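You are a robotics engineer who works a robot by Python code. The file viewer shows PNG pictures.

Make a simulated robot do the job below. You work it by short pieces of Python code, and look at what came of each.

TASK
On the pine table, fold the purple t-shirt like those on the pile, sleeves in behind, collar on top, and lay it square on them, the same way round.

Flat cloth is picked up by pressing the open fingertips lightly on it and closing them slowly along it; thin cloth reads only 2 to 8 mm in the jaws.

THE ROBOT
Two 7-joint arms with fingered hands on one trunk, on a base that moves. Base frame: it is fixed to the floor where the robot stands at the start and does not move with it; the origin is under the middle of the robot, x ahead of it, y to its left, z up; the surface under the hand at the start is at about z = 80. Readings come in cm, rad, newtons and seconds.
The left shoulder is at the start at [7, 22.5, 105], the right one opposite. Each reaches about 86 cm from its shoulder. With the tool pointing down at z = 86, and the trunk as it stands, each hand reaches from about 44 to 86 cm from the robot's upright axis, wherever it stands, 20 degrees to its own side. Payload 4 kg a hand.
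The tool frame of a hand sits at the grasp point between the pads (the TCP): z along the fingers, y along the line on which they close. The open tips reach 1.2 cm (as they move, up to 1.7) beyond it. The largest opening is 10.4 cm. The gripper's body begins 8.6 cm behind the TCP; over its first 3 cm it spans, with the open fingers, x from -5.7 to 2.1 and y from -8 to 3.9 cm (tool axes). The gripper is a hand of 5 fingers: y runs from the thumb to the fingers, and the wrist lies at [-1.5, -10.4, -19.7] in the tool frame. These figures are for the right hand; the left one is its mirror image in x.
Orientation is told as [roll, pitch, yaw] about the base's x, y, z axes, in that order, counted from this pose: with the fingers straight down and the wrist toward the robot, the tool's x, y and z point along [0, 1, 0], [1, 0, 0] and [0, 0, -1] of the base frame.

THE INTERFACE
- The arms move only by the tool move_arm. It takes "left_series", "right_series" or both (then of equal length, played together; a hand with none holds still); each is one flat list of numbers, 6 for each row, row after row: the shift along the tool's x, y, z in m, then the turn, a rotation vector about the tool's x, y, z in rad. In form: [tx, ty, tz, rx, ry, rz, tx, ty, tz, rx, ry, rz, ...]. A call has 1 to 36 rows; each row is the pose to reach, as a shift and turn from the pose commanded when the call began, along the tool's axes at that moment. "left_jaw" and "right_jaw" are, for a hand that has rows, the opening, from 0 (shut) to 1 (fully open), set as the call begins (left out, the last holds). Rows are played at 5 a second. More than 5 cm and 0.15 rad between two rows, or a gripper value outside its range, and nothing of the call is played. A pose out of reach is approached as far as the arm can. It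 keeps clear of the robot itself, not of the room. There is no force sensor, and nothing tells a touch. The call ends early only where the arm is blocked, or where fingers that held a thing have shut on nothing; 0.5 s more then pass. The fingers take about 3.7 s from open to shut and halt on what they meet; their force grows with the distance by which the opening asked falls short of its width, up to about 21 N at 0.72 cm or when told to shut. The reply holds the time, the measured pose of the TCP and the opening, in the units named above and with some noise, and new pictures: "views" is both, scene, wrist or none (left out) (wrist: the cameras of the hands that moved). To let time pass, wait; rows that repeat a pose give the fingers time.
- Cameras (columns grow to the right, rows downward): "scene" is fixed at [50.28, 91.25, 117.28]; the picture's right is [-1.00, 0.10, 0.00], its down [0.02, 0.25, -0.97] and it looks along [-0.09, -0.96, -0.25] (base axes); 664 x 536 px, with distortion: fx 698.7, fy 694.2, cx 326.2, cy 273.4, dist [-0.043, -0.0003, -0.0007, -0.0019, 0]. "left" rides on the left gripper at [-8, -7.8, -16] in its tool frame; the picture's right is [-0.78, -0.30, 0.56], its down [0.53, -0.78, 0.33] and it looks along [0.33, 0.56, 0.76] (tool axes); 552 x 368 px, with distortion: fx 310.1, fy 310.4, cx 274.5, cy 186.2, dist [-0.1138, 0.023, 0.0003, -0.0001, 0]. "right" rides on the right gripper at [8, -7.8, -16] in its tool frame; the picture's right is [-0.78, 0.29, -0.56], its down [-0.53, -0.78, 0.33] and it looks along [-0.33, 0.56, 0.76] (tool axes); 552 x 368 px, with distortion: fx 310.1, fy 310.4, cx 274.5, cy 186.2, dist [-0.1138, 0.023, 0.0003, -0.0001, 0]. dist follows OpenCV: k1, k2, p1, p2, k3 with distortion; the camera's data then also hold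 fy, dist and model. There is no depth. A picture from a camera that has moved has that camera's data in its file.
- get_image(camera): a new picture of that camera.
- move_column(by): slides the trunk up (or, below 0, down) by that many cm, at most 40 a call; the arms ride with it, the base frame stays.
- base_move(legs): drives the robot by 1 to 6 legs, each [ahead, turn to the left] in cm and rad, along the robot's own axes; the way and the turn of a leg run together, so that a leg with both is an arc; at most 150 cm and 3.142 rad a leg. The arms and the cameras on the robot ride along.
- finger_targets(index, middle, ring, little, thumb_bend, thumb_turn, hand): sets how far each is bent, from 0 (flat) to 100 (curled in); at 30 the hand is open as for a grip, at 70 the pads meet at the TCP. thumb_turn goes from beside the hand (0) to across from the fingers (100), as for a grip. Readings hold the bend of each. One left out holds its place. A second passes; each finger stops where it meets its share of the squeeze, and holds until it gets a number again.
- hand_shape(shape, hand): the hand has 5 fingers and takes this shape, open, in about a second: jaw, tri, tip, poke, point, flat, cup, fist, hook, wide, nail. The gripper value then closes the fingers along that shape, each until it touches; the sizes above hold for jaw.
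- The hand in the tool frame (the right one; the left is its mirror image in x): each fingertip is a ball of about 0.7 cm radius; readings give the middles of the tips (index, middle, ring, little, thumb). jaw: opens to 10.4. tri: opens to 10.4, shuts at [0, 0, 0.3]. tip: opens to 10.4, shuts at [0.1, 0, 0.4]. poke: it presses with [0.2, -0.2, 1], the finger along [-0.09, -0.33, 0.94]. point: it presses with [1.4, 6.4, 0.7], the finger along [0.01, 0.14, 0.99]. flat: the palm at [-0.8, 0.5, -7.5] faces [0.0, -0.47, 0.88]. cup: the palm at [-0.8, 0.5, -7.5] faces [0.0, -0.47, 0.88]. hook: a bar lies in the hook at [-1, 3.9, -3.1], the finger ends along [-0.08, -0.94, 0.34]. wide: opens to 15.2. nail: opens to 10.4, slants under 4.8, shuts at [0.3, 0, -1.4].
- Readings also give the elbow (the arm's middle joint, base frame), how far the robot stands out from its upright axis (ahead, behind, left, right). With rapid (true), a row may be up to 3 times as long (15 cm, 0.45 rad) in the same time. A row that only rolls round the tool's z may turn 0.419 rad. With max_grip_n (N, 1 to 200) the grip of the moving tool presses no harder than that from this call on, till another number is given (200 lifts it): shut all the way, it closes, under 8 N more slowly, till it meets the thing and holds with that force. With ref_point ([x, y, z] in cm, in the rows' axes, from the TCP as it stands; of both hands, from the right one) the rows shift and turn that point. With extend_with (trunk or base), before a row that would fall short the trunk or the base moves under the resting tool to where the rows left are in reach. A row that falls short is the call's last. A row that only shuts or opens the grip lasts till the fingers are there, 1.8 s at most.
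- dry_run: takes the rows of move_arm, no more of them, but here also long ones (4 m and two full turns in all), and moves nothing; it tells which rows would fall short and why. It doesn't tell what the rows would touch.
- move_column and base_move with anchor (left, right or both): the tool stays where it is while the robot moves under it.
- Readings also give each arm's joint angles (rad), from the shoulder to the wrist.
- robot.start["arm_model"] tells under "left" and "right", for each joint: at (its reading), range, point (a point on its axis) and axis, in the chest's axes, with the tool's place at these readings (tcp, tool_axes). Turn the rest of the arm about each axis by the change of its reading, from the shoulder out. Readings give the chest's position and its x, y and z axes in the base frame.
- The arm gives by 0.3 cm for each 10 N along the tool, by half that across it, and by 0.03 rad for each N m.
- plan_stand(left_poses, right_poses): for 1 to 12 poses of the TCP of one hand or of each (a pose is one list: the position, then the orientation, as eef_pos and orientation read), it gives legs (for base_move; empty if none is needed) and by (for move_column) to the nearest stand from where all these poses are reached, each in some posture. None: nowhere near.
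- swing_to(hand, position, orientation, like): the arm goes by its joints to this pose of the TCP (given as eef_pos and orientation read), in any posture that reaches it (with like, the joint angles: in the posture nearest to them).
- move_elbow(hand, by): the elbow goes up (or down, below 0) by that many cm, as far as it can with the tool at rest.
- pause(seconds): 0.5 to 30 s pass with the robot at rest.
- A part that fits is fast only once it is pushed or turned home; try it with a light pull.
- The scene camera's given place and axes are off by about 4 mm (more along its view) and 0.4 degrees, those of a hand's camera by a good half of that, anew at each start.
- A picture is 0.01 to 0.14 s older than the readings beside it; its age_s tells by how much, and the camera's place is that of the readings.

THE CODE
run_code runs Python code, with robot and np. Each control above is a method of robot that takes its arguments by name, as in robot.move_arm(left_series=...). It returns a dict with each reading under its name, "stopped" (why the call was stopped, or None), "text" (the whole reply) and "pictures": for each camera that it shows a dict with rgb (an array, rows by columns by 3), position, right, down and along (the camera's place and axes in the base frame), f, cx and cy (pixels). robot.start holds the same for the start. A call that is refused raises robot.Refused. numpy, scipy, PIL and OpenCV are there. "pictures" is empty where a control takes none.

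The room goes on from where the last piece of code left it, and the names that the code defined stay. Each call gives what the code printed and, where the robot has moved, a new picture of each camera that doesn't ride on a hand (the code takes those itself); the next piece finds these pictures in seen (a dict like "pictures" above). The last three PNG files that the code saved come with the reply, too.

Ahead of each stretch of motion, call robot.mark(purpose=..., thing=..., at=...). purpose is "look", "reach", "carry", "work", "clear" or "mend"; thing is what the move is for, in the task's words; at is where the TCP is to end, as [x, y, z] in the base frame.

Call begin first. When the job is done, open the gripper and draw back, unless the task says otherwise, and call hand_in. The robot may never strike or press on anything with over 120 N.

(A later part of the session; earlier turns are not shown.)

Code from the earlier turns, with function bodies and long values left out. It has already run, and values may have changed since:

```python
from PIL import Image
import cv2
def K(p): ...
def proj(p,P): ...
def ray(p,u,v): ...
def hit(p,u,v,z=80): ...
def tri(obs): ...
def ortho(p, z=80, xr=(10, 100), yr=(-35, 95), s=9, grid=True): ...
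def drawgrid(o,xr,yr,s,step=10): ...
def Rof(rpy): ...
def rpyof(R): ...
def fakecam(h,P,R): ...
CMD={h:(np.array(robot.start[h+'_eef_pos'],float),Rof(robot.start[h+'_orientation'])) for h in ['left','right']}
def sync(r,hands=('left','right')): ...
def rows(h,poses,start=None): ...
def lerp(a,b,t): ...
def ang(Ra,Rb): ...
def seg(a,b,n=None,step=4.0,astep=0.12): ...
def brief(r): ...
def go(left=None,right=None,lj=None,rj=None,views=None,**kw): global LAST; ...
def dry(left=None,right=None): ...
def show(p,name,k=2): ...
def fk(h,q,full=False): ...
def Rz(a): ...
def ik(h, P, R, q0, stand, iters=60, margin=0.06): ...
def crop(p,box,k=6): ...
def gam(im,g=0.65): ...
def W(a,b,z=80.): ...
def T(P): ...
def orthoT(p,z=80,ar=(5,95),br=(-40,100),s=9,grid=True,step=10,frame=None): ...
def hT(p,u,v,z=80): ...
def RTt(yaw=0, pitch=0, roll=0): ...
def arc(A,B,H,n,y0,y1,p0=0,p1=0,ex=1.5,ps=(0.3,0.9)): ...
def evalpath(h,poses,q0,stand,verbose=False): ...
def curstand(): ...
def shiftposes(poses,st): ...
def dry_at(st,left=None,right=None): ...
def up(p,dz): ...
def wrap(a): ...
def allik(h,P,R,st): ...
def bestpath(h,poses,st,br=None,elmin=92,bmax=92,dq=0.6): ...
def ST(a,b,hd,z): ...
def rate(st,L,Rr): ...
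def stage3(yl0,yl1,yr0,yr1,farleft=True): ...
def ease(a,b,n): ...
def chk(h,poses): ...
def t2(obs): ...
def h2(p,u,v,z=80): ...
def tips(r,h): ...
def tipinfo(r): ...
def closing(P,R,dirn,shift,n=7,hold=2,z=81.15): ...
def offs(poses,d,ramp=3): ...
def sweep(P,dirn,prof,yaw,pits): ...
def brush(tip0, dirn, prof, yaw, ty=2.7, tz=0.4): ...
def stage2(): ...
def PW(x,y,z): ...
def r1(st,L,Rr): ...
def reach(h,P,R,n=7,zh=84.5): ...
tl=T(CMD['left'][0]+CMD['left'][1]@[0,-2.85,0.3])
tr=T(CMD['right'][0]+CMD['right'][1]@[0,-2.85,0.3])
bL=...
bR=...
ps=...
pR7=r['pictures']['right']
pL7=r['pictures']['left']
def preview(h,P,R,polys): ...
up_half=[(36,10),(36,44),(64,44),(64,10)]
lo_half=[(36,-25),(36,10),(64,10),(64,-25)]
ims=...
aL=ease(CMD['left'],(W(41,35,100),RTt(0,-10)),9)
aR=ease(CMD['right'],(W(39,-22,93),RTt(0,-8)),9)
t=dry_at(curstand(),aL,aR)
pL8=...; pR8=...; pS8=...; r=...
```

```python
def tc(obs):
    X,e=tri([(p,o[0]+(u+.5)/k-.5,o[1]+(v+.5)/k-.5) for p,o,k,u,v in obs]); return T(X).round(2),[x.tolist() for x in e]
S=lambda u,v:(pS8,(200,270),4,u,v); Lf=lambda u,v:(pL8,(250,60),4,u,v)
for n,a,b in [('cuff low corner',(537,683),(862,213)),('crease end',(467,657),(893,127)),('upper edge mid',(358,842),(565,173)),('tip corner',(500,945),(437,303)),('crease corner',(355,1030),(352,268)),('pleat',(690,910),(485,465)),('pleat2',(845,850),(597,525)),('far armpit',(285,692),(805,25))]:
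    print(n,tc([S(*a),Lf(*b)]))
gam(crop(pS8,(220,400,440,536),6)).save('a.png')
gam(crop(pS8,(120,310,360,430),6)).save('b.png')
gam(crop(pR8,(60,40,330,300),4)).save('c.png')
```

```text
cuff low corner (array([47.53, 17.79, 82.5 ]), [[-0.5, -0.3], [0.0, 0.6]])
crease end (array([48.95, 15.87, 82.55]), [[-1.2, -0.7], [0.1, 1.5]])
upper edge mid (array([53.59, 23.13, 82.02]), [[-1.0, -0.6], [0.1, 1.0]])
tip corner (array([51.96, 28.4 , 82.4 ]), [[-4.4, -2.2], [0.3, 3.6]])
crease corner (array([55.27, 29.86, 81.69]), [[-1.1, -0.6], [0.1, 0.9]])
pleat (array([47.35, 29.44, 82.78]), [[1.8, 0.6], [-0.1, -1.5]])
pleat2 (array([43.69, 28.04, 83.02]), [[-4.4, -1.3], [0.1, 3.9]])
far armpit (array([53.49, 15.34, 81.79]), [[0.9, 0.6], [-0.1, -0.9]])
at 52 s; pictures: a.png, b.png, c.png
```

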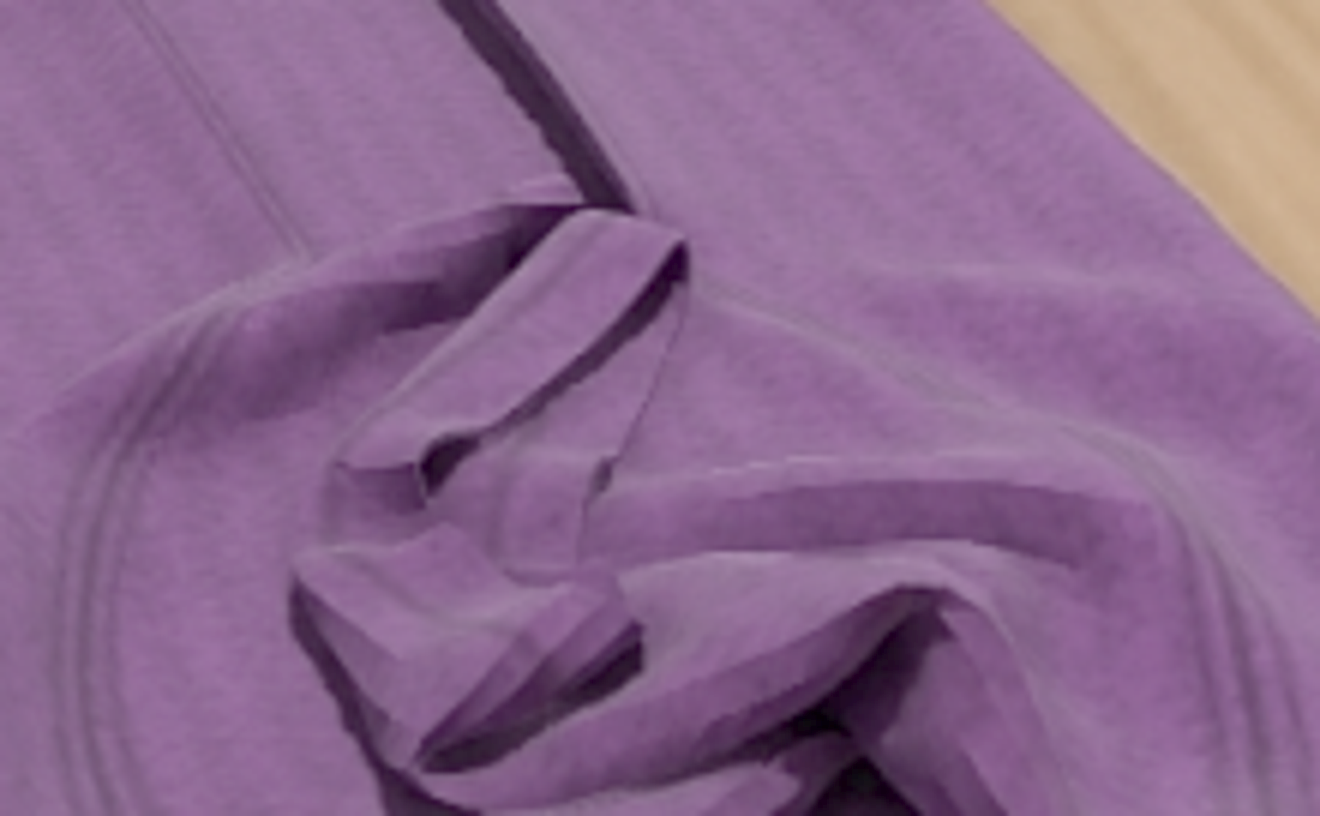

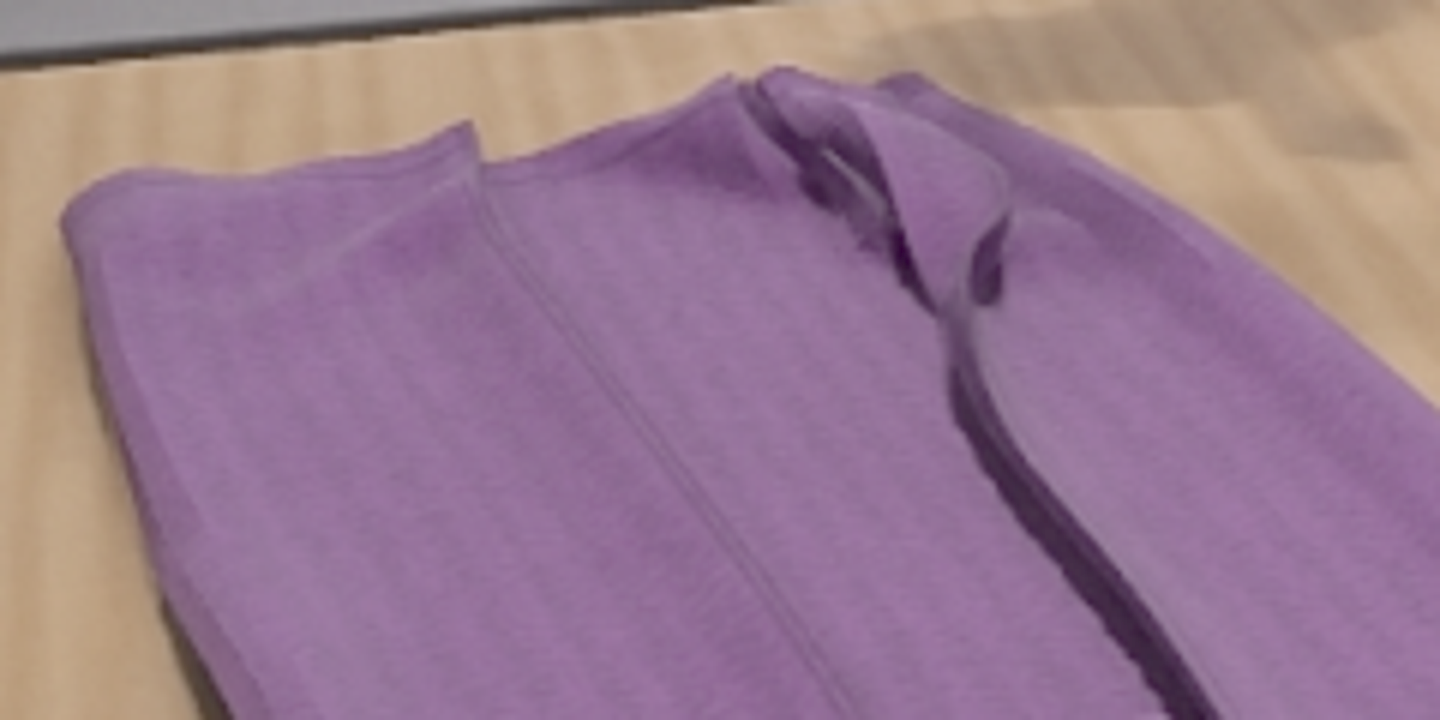

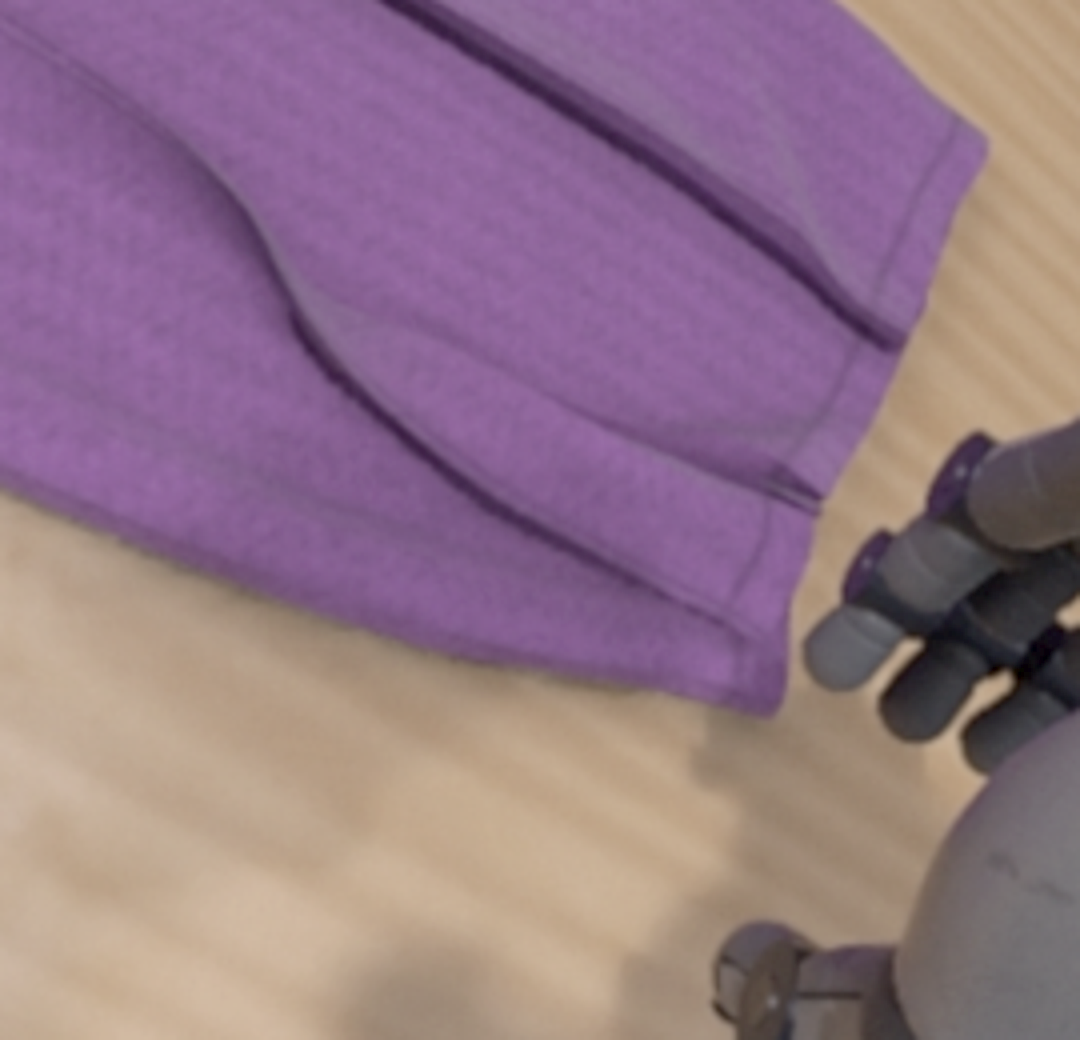

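```python
def tippose(tip,yaw,pt,ty=2.75,tz=0.4,tx=0.):
    R=RTt(yaw,pt); return (W(*tip)-R@np.array([tx,ty,tz]),R)
aR=ease(CMD['right'],tippose((44.3,-21.0,84.2),18,-4),6)+[tippose((44.3,-21.0,z),18,-4) for z in (82.7,81.8,81.3,81.0)]
aL=ease(CMD['left'],(W(50.5,28.5,89),RTt(0,1)),10)
drag=[tippose((44.3-s,-21.0-0.09*s,81.0),18-1.5*s,-4) for s in (0.4,1.2,2.2,3.2,4.2,5.2,6.0,6.6,6.9)]
t=dry_at(curstand(),aL+[aL[-1]]*9,aR+drag); print(t)
if 'every row' in t:
    r=go(aL,aR,lj=0.27,views='wrist'); tipinfo(r)
    pL9=r['pictures']['left']
    gam(crop(pL9,(200,100,500,368),4)).save('a.png'); gam(crop(r['pictures']['right'],(60,60,360,360),4)).save('b.png')
    gam(Image.fromarray(orthoT(pL9,z=82.2,ar=(40,66),br=(12,40),s=36,step=2))).save('c.png')
```

```text
every row is in reach
t 54.9 stopped None
  left [44.16, 37.58, 88.95] [-0.002, -0.016, 0.19] w 2.66 q [0.63, 0.553, -0.34, 1.274, 0.45, -1.136, 0.332] elb [2.7, 39.4, 104.0] | err [-0.04  0.04 -0.05]
  right [45.16, -13.52, 81.77] [-0.007, 0.066, 0.503] w 4.03 q [1.215, 0.421, -1.71, 0.986, -1.824, 0.585, -2.941] elb [13.7, -34.0, 114.8] | err [0.07 0.04 0.18]
  base [-22.67, 0.1, 0.006] chest [-22.4, -0.01, 125.88]
left T [50.47 28.55 88.95] tips [[52.63, 27.92, 88.57], [52.52, 29.68, 88.65], [48.17, 28.55, 88.6]] tool [[-0.63, 2.15, 0.42], [1.13, 2.05, 0.33], [0.0, -2.3, 0.31]] [59.0, 59.0, 59.0, 59.0, 60.0, 100.0]
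right T [ 41.79 -21.82  81.77] tips [[44.17, -20.4, 81.24], [44.65, -22.07, 81.27], [39.09, -22.72, 81.65]] tool [[0.62, 2.73, 0.35], [-1.12, 2.67, 0.33], [-0.03, -2.83, 0.31]] [54.0, 55.0, 54.0, 54.0, 55.0, 100.0]
at 55 s; pictures: scene, a.png, b.png, c.png
```

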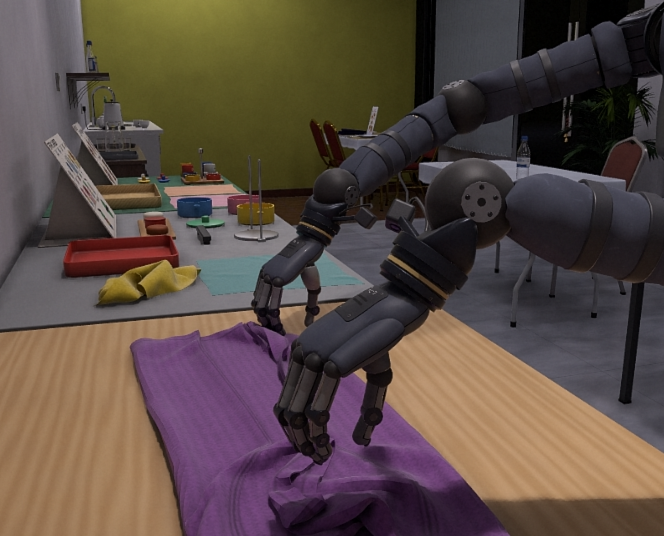

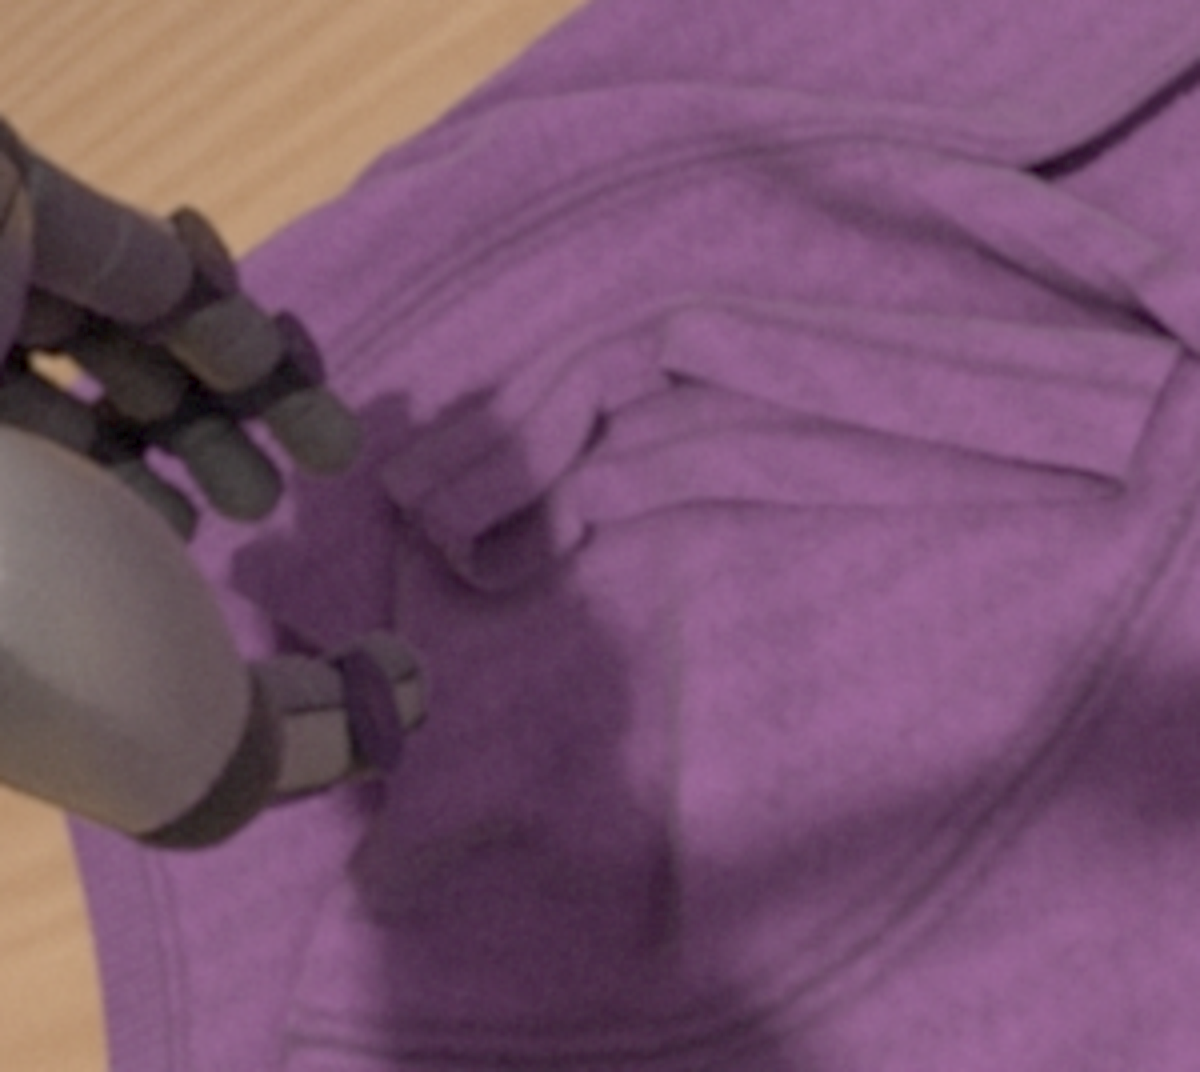

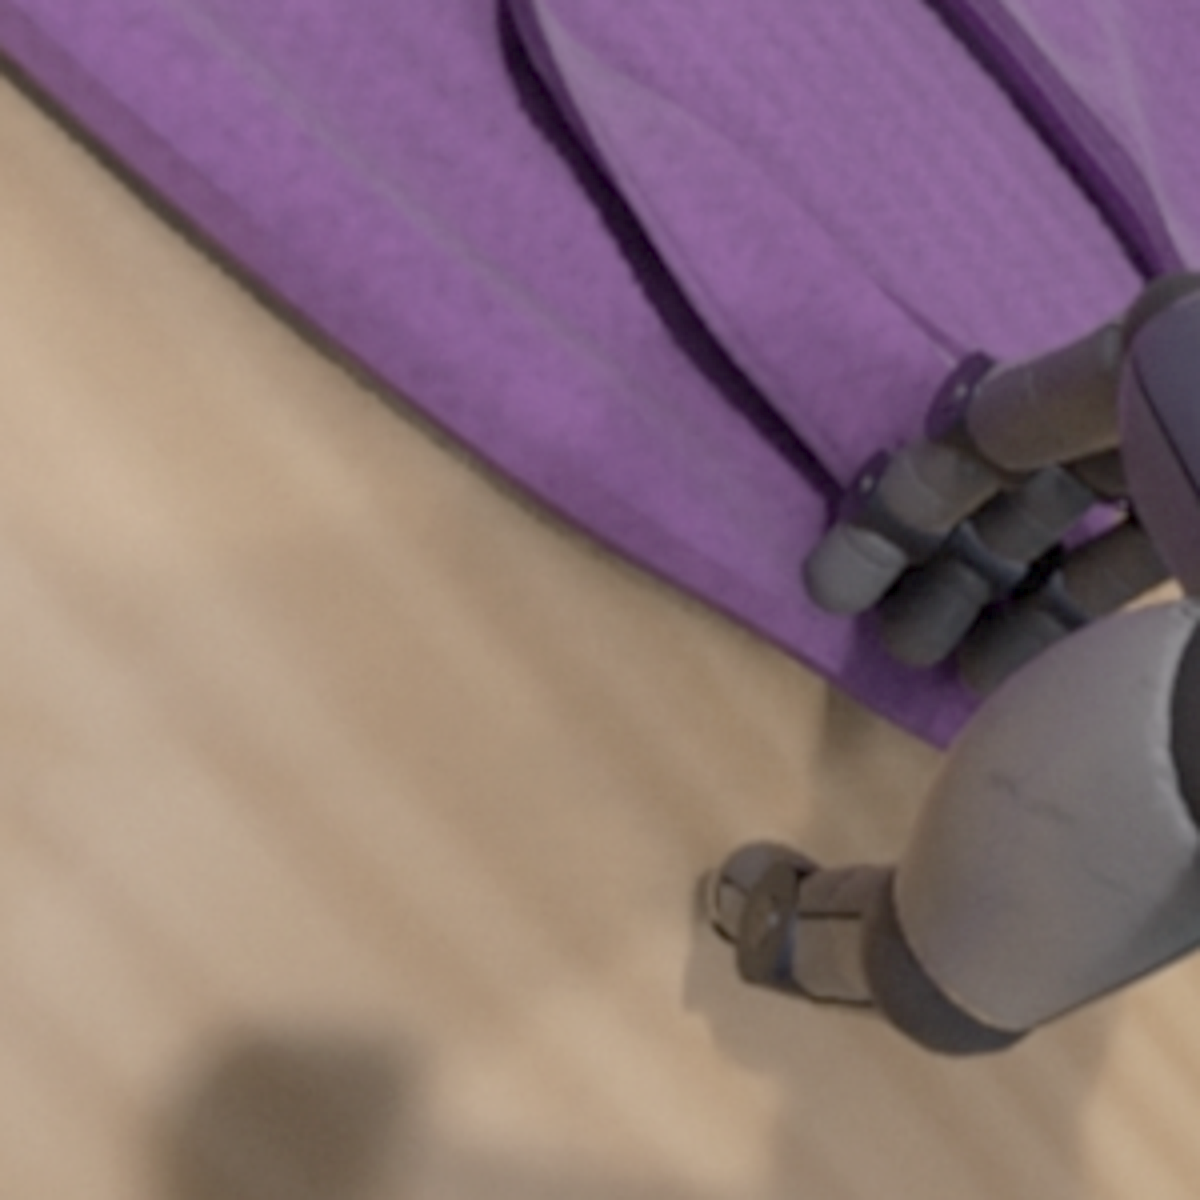

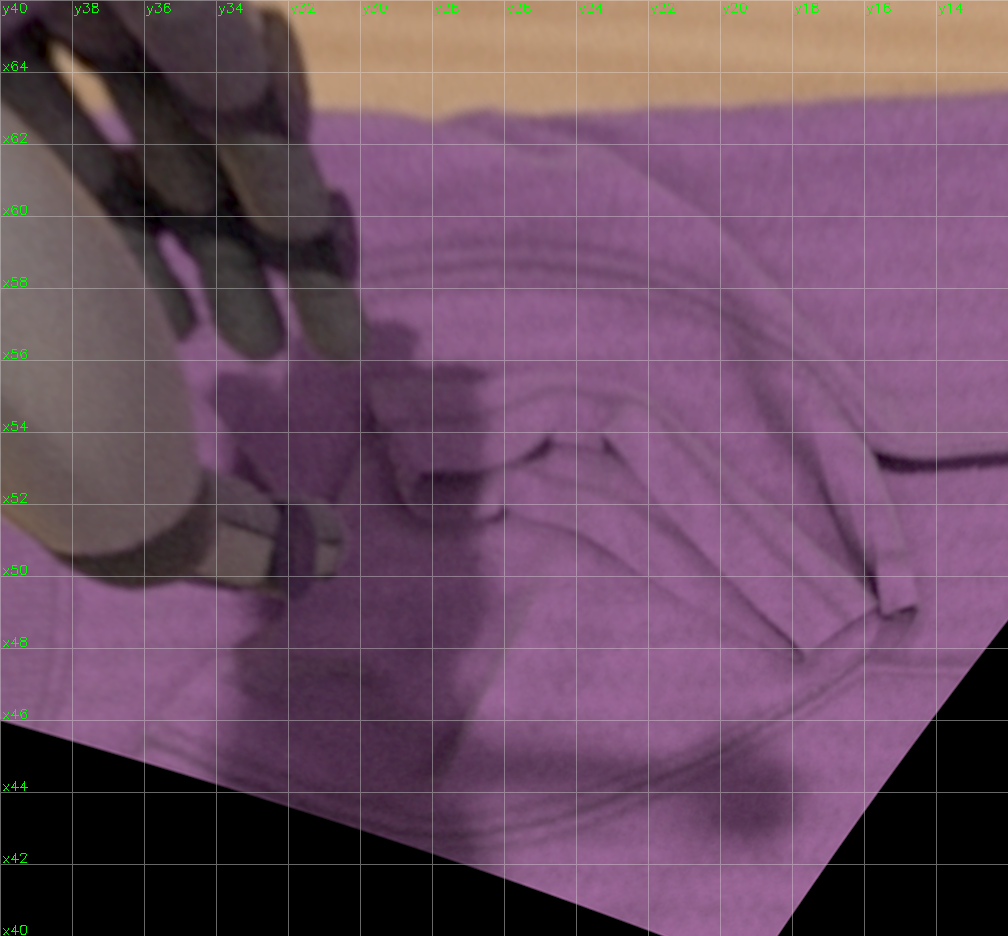

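```python
RL=RTt(0,3)
aL=ease(CMD['left'],(W(52.6,27.4,84.2),RL),5)+[(W(52.6,27.4,z),RL) for z in (83.5,83.0,82.7,82.55)]
r=go(aL,drag,views='wrist'); tipinfo(r)
gam(crop(r['pictures']['left'],(200,100,500,368),4)).save('a.png')
gam(Image.fromarray(orthoT(r['pictures']['right'],z=80.8,ar=(28,72),br=(-32,10),s=22,step=5))).save('b.png')
ps=robot.get_image(camera='scene')['pictures']['scene']; gam(crop(ps,(120,290,450,536),4)).save('c.png')
```

```text
t 57.2 stopped None
  left [46.46, 36.88, 82.53] [-0.007, -0.052, 0.189] w 2.66 q [0.644, 0.463, -0.368, 1.038, 0.396, -0.901, 0.3] elb [3.8, 36.7, 103.1] | err [-0.01  0.03 -0.02]
  right [38.25, -15.03, 81.59] [-0.003, 0.066, 0.323] w 3.98 q [1.187, 0.616, -1.731, 1.412, -2.313, 0.703, -2.288] elb [10.7, -39.8, 115.1] | err [ 0.01 -0.01 -0.  ]
  base [-22.67, 0.1, 0.006] chest [-22.35, -0.02, 125.87]
left T [52.6  27.43 82.53] tips [[54.76, 26.79, 82.23], [54.66, 28.55, 82.3], [50.31, 27.43, 82.1]] tool [[-0.63, 2.15, 0.42], [1.13, 2.05, 0.33], [0.0, -2.3, 0.31]] [59.0, 59.0, 59.0, 59.0, 60.0, 100.0]
right T [ 34.72 -21.99  81.59] tips [[37.31, -21.02, 81.06], [37.5, -22.72, 80.93], [31.9, -22.4, 81.47]] tool [[0.62, 2.73, 0.35], [-1.09, 2.7, 0.49], [-0.03, -2.83, 0.31]] [55.0, 55.0, 54.0, 54.0, 55.0, 100.0]
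at 58 s; pictures: scene, a.png, b.png, c.png
```

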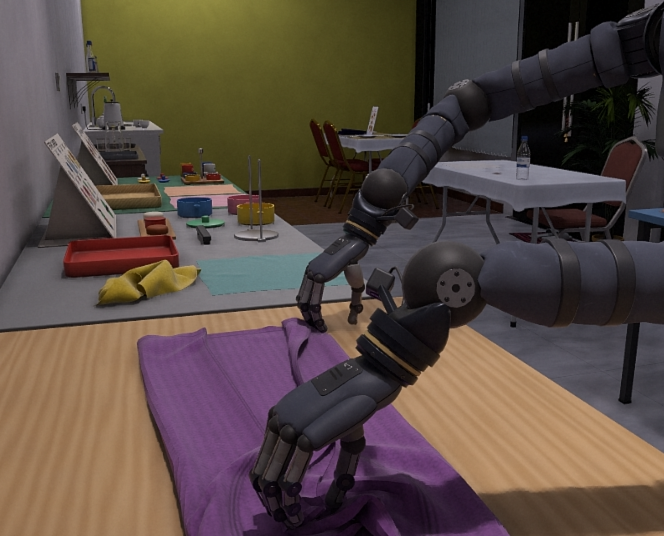

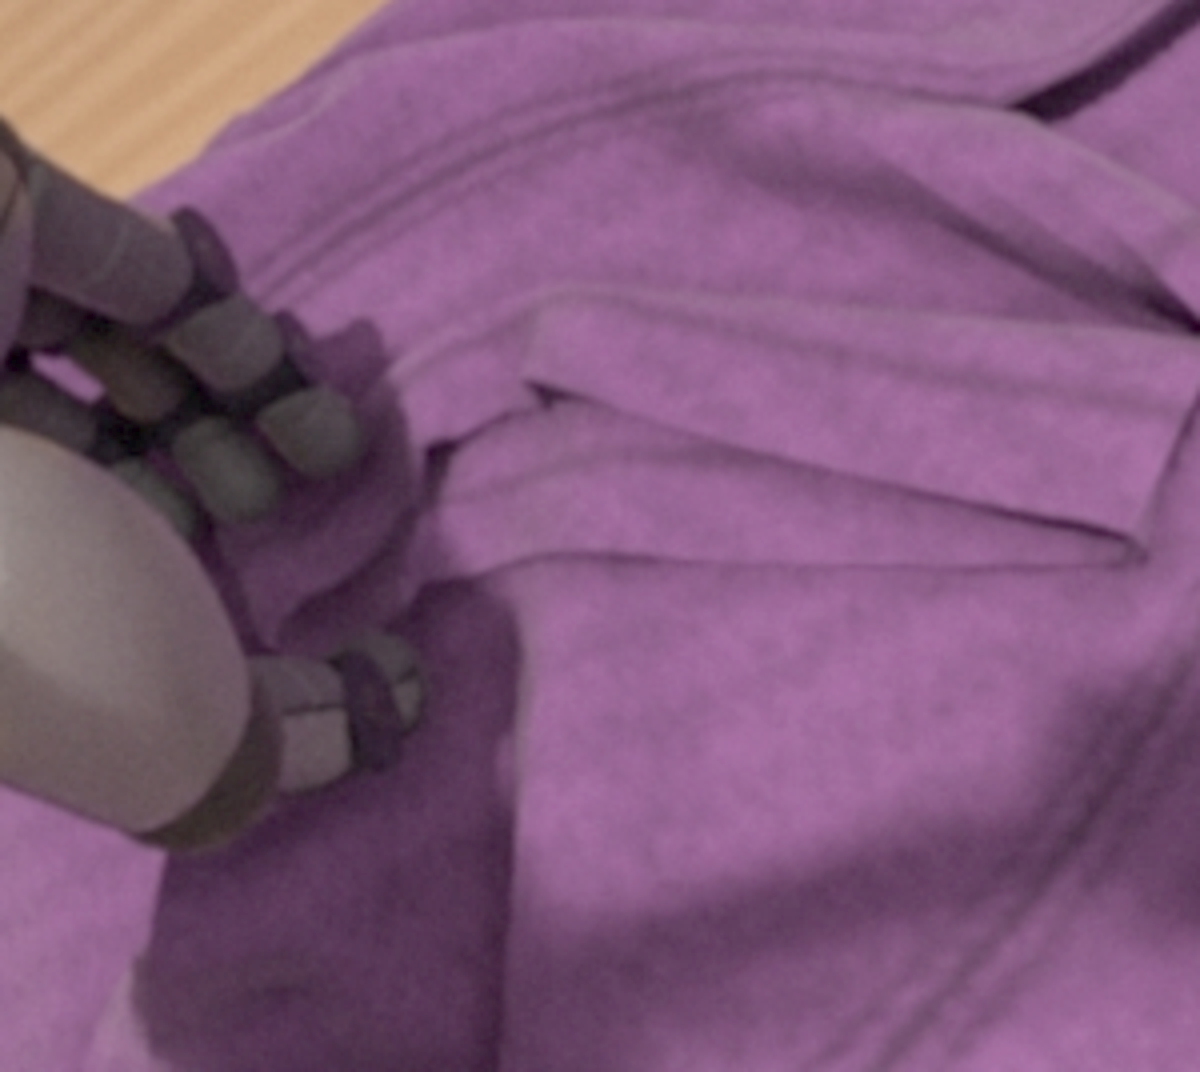

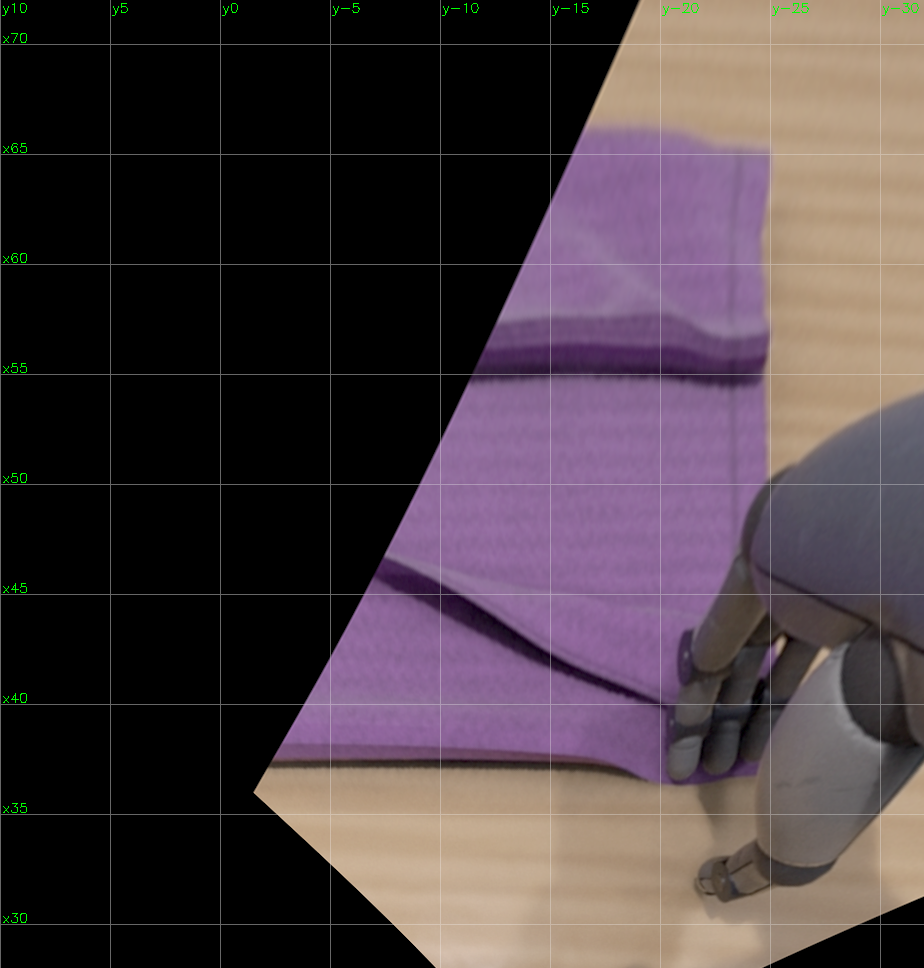

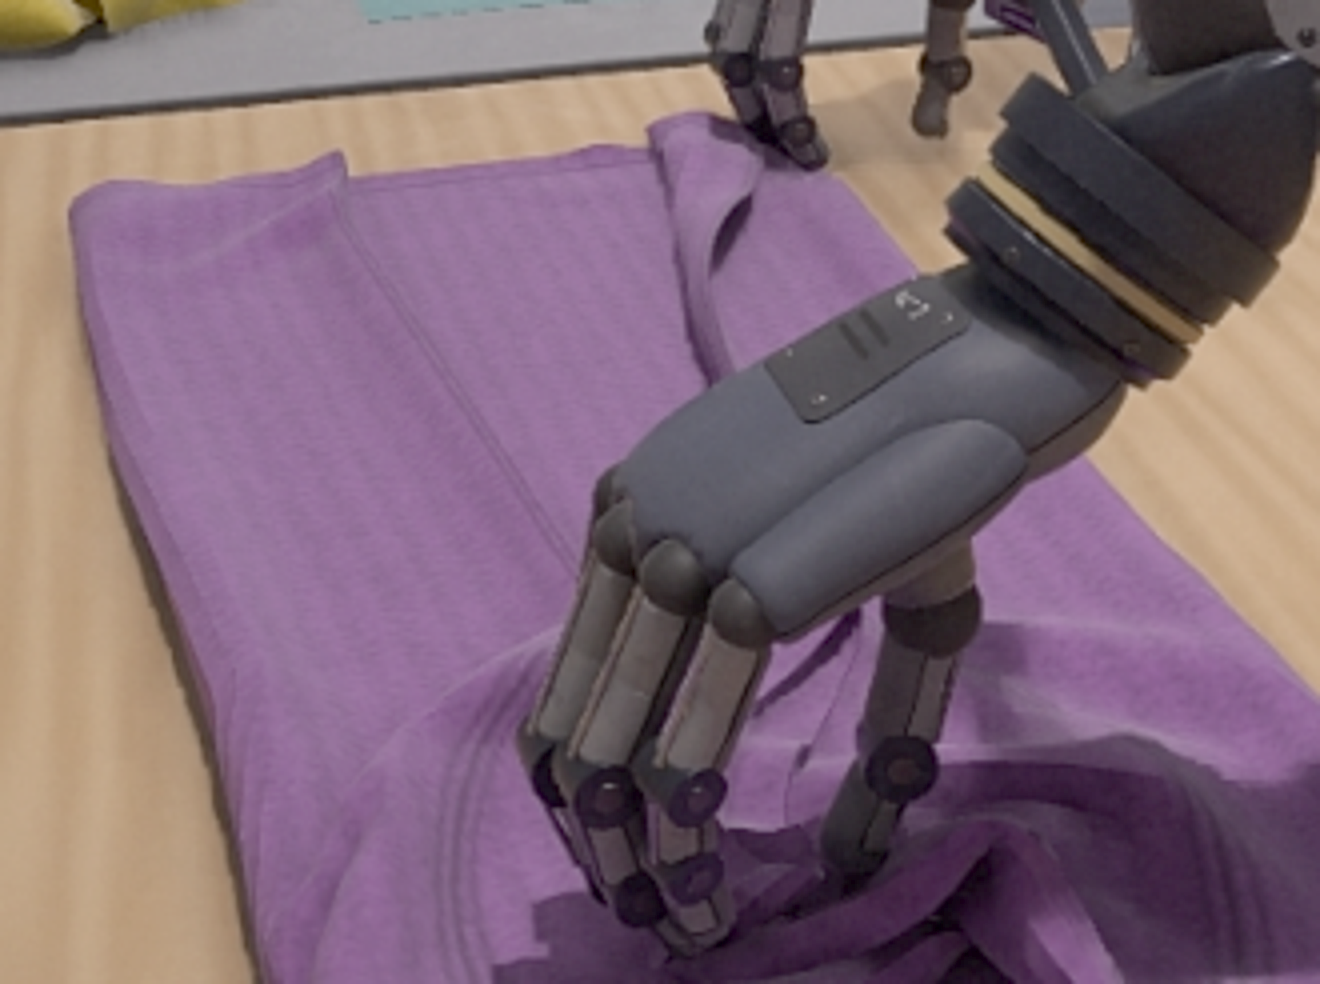

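```python
def thumbpose(tip,yaw,pt): return tippose(tip,yaw,pt,-2.83,0.31)
p1=(CMD['right'][0]+[0,0,1.2],CMD['right'][1]); p2=(CMD['right'][0]+[0.3,0.3,2.8],CMD['right'][1])
aR=[p1,p2]+ease(p2,thumbpose((39.3,-14.5,83.6),0,14),5)+[thumbpose((39.6,-14.5,82.5),0,15),thumbpose((39.9,-14.5,81.95),0,15)]
cL=closing((52.6,27.4,0),RL,(1,0),0.6,n=5,hold=4,z=82.55)
t=dry_at(curstand(),cL,aR); print(t)
if 'every row' in t:
    r=go(cL,aR,lj=0,views='wrist'); tipinfo(r)
    gam(crop(r['pictures']['left'],(200,100,500,368),4)).save('a.png')
    gam(crop(r['pictures']['right'],(60,100,360,368),4)).save('b.png')
    ps=robot.get_image(camera='scene')['pictures']['scene']; gam(crop(ps,(120,290,450,536),4)).save('c.png')
```

```text
right hand would fall short: row 8, 9 (row 8: joint 5 at its end (1 is at the shoulder); short by 0.5 cm and 0.017 rad; another posture of the arm reaches the last pose; with extend_with the robot looks for a place from which the rows are in reach)
at 58 s; pictures: scene
```

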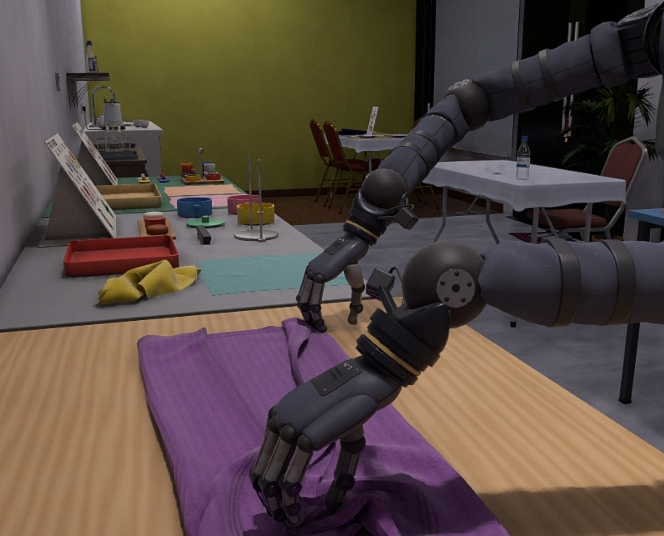

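```python
YR,PR=10,14
aR=[p1,p2]+ease(p2,thumbpose((39.3,-14.5,83.6),YR,PR),5)+[thumbpose((39.6,-14.5,82.5),YR,PR),thumbpose((39.9,-14.5,81.95),YR,PR)]
sw=[thumbpose(p,YR-i*0.8,PR+i*0.5) for i,p in enumerate([(40.6,-14.8,81.95),(41.6,-15.5,81.95),(42.6,-16.5,81.95),(43.6,-17.8,81.95),(44.6,-19.2,81.95),(45.7,-20.6,81.95),(46.8,-21.8,81.95),(47.9,-22.8,82),(49,-23.6,82.3),(49.6,-24,83.5)])]
t=dry_at(curstand(),cL+[cL[-1]]*10,aR+sw); print(t)
if 'every row' in t:
    r=go(cL,aR,lj=0,views='wrist'); tipinfo(r)
    gam(crop(r['pictures']['left'],(200,100,500,368),4)).save('a.png')
    gam(crop(r['pictures']['right'],(60,100,360,368),4)).save('b.png')
    ps=robot.get_image(camera='scene')['pictures']['scene']; gam(crop(ps,(120,290,450,536),4)).save('c.png')
```

```text
every row is in reach
t 59.8 stopped None
  left [47.02, 36.98, 82.56] [-0.007, -0.052, 0.189] w 0.0 q [0.665, 0.452, -0.372, 1.002, 0.398, -0.89, 0.288] elb [4.4, 36.4, 103.41] | err [-0.04  0.01  0.01]
  right [44.47, -5.73, 82.93] [-0.005, -0.243, 0.368] w 3.96 q [1.073, 0.422, -1.602, 1.253, -2.787, 0.572, -2.026] elb [12.0, -34.0, 111.1] | err [ 0.05  0.01 -0.01]
  base [-22.67, 0.1, 0.006] chest [-22.35, -0.01, 125.87]
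left T [53.16 27.42 82.56] tips [[53.22, 26.7, 82.12], [53.3, 28.53, 82.21], [53.43, 27.36, 82.46]] tool [[-0.72, 0.03, 0.45], [1.11, 0.12, 0.35], [-0.06, 0.26, 0.11]] [71.0, 72.0, 72.0, 72.0, 70.0, 100.0]
right T [ 42.58 -14.04  82.93] tips [[45.17, -12.94, 83.24], [45.47, -14.63, 83.11], [39.96, -14.54, 81.95]] tool [[0.62, 2.73, 0.35], [-1.09, 2.7, 0.49], [-0.03, -2.83, 0.31]] [55.0, 55.0, 54.0, 54.0, 55.0, 100.0]
at 60 s; pictures: scene, a.png, b.png, c.png
```

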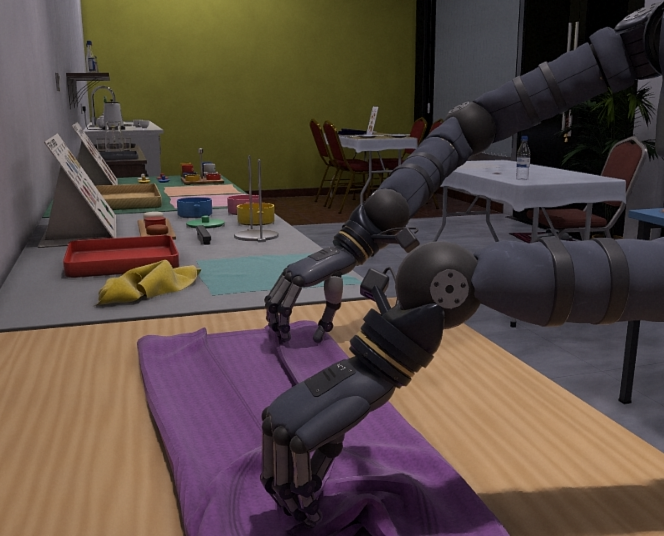

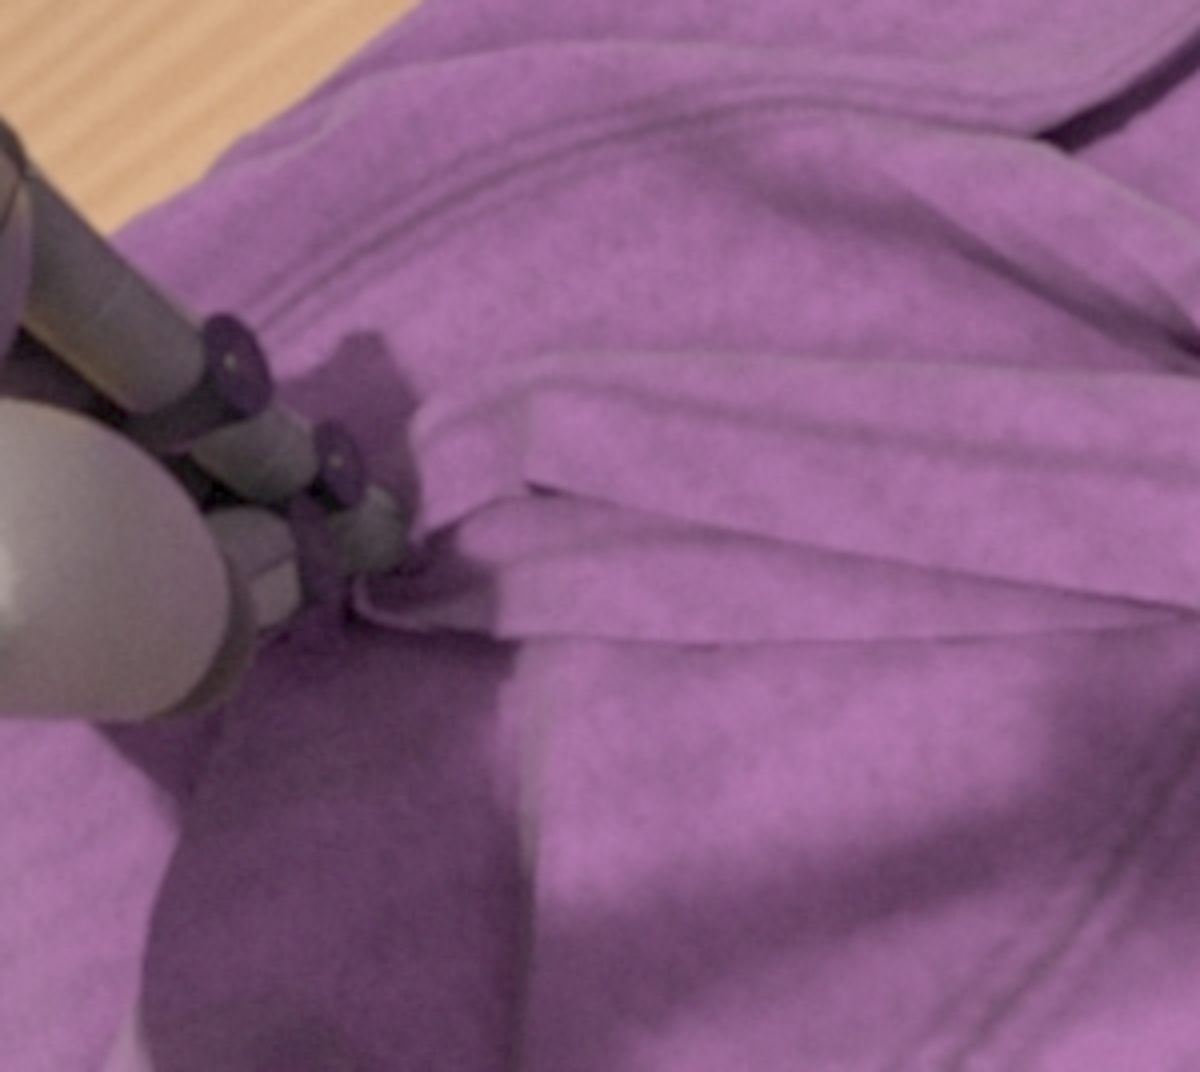

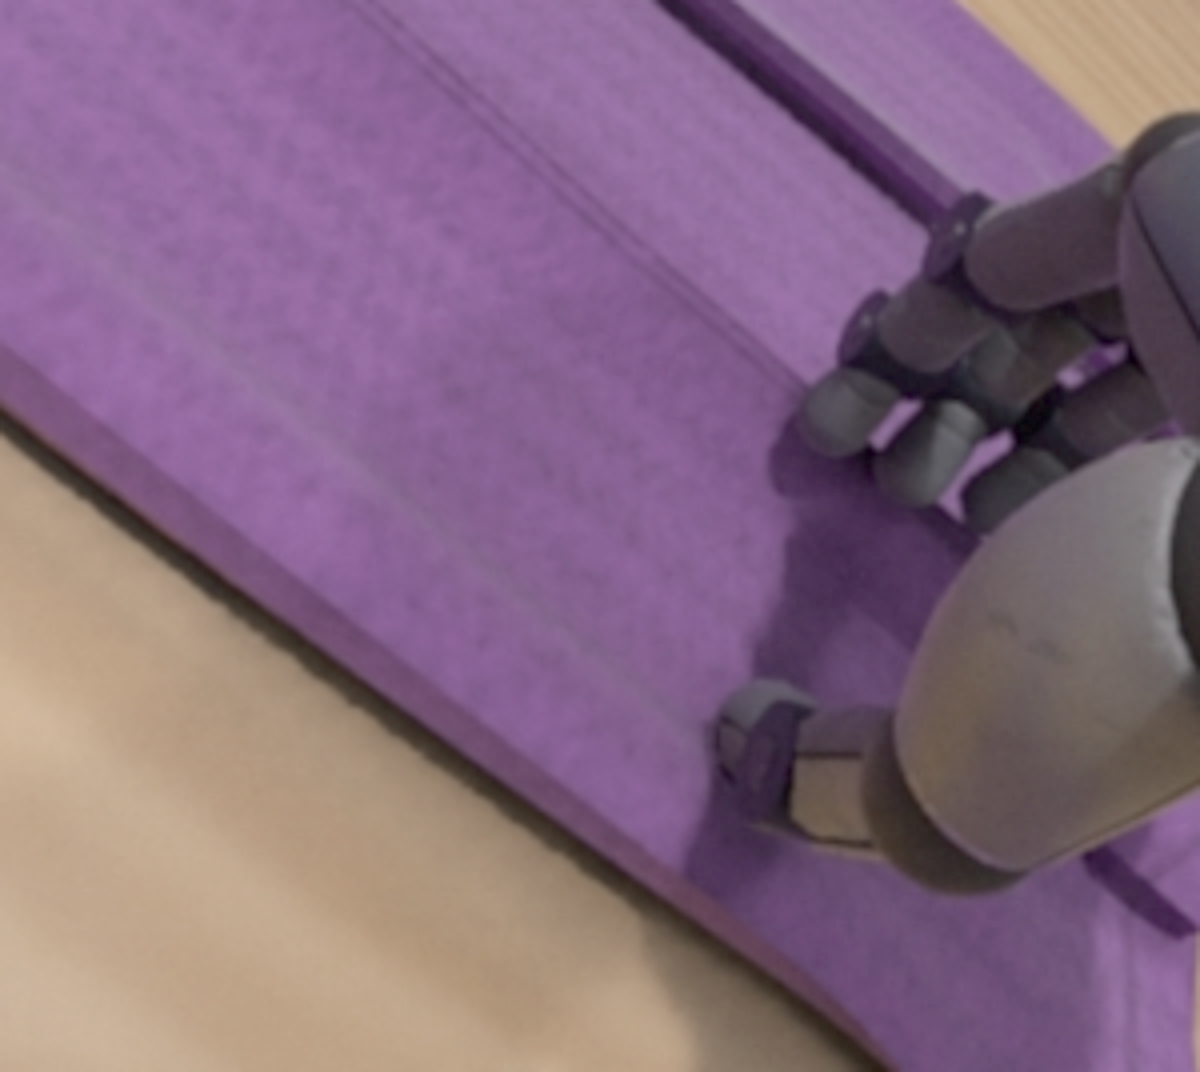

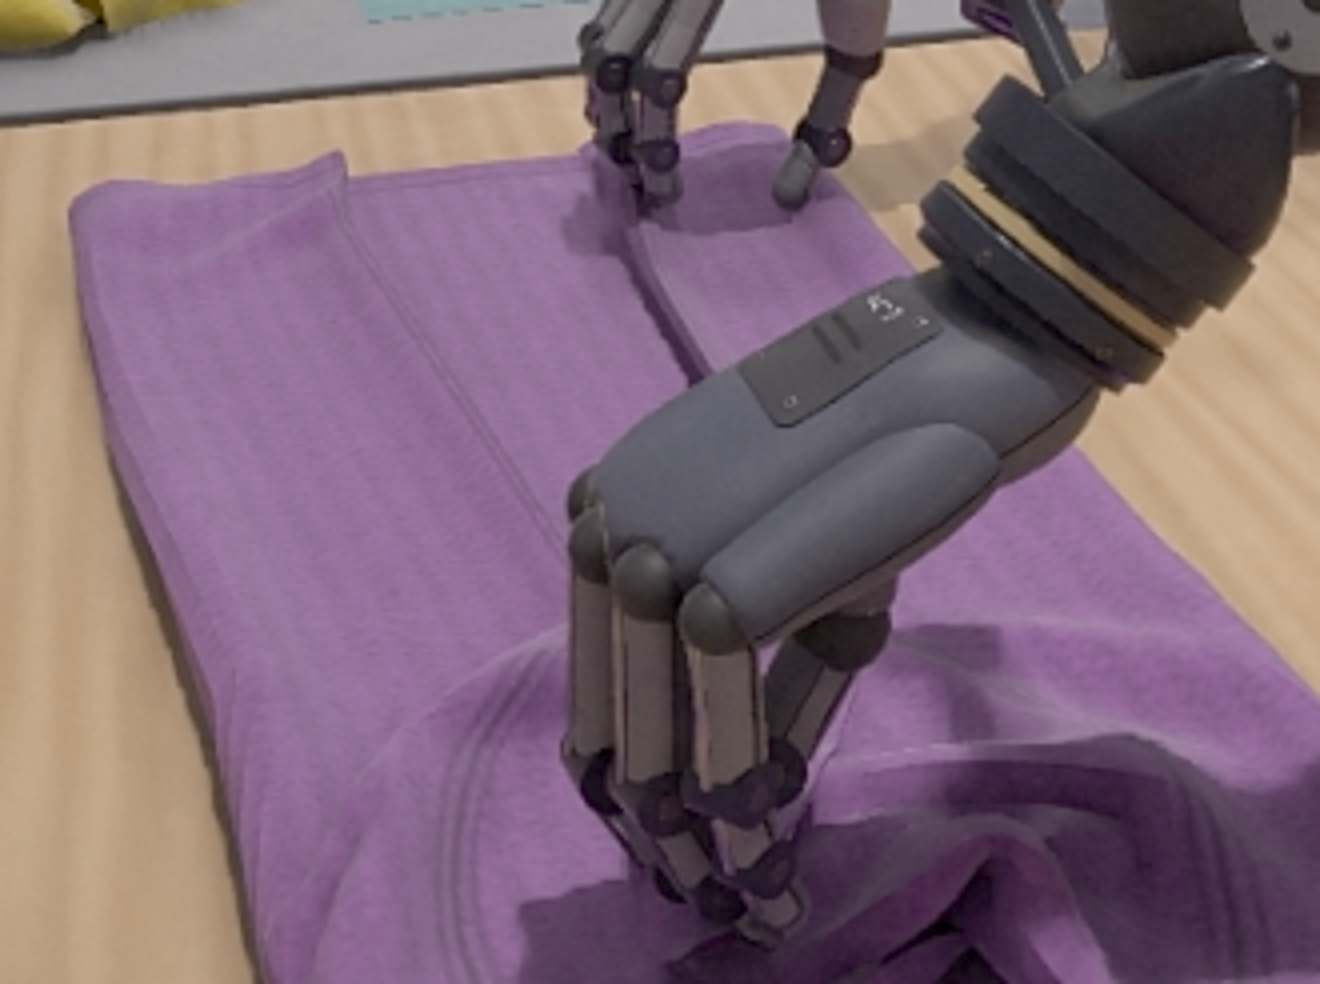

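```python
lL=ease(CMD['left'],(W(54.5,27.6,86.5),RTt(0,6)),10)
r=go(lL,sw,views='wrist'); tipinfo(r)
gam(crop(r['pictures']['left'],(200,100,500,368),4)).save('a.png')
gam(crop(r['pictures']['right'],(60,100,360,368),4)).save('b.png')
ps=robot.get_image(camera='scene')['pictures']['scene']; gam(crop(ps,(120,290,450,536),4)).save('c.png')
```

```text
t 62.4 stopped None
  left [48.27, 37.48, 86.48] [-0.002, -0.105, 0.188] w 0.0 q [0.688, 0.475, -0.358, 1.07, 0.389, -0.925, 0.297] elb [4.7, 37.1, 104.1] | err [-0.03  0.07 -0.02]
  right [55.74, -13.63, 84.73] [-0.007, -0.319, 0.241] w 3.96 q [1.187, 0.284, -1.714, 0.709, -2.47, 0.262, -2.192] elb [14.6, -29.7, 113.5] | err [-0.02 -0.05  0.04]
  base [-22.67, 0.1, 0.006] chest [-22.37, -0.05, 125.87]
left T [54.49 27.68 86.48] tips [[54.63, 26.92, 86.03], [54.63, 28.9, 86.12], [54.5, 27.87, 86.64]] tool [[-0.75, 0.1, 0.46], [1.22, 0.1, 0.37], [0.19, 0.03, -0.16]] [70.0, 71.0, 71.0, 71.0, 73.0, 100.0]
right T [ 52.16 -23.92  84.73] tips [[54.83, -23.17, 85.25], [54.92, -24.88, 85.12], [49.57, -24.09, 83.55]] tool [[0.62, 2.73, 0.35], [-1.09, 2.7, 0.49], [-0.03, -2.83, 0.31]] [55.0, 55.0, 54.0, 54.0, 55.0, 100.0]
at 62 s; pictures: scene, a.png, b.png, c.png
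```

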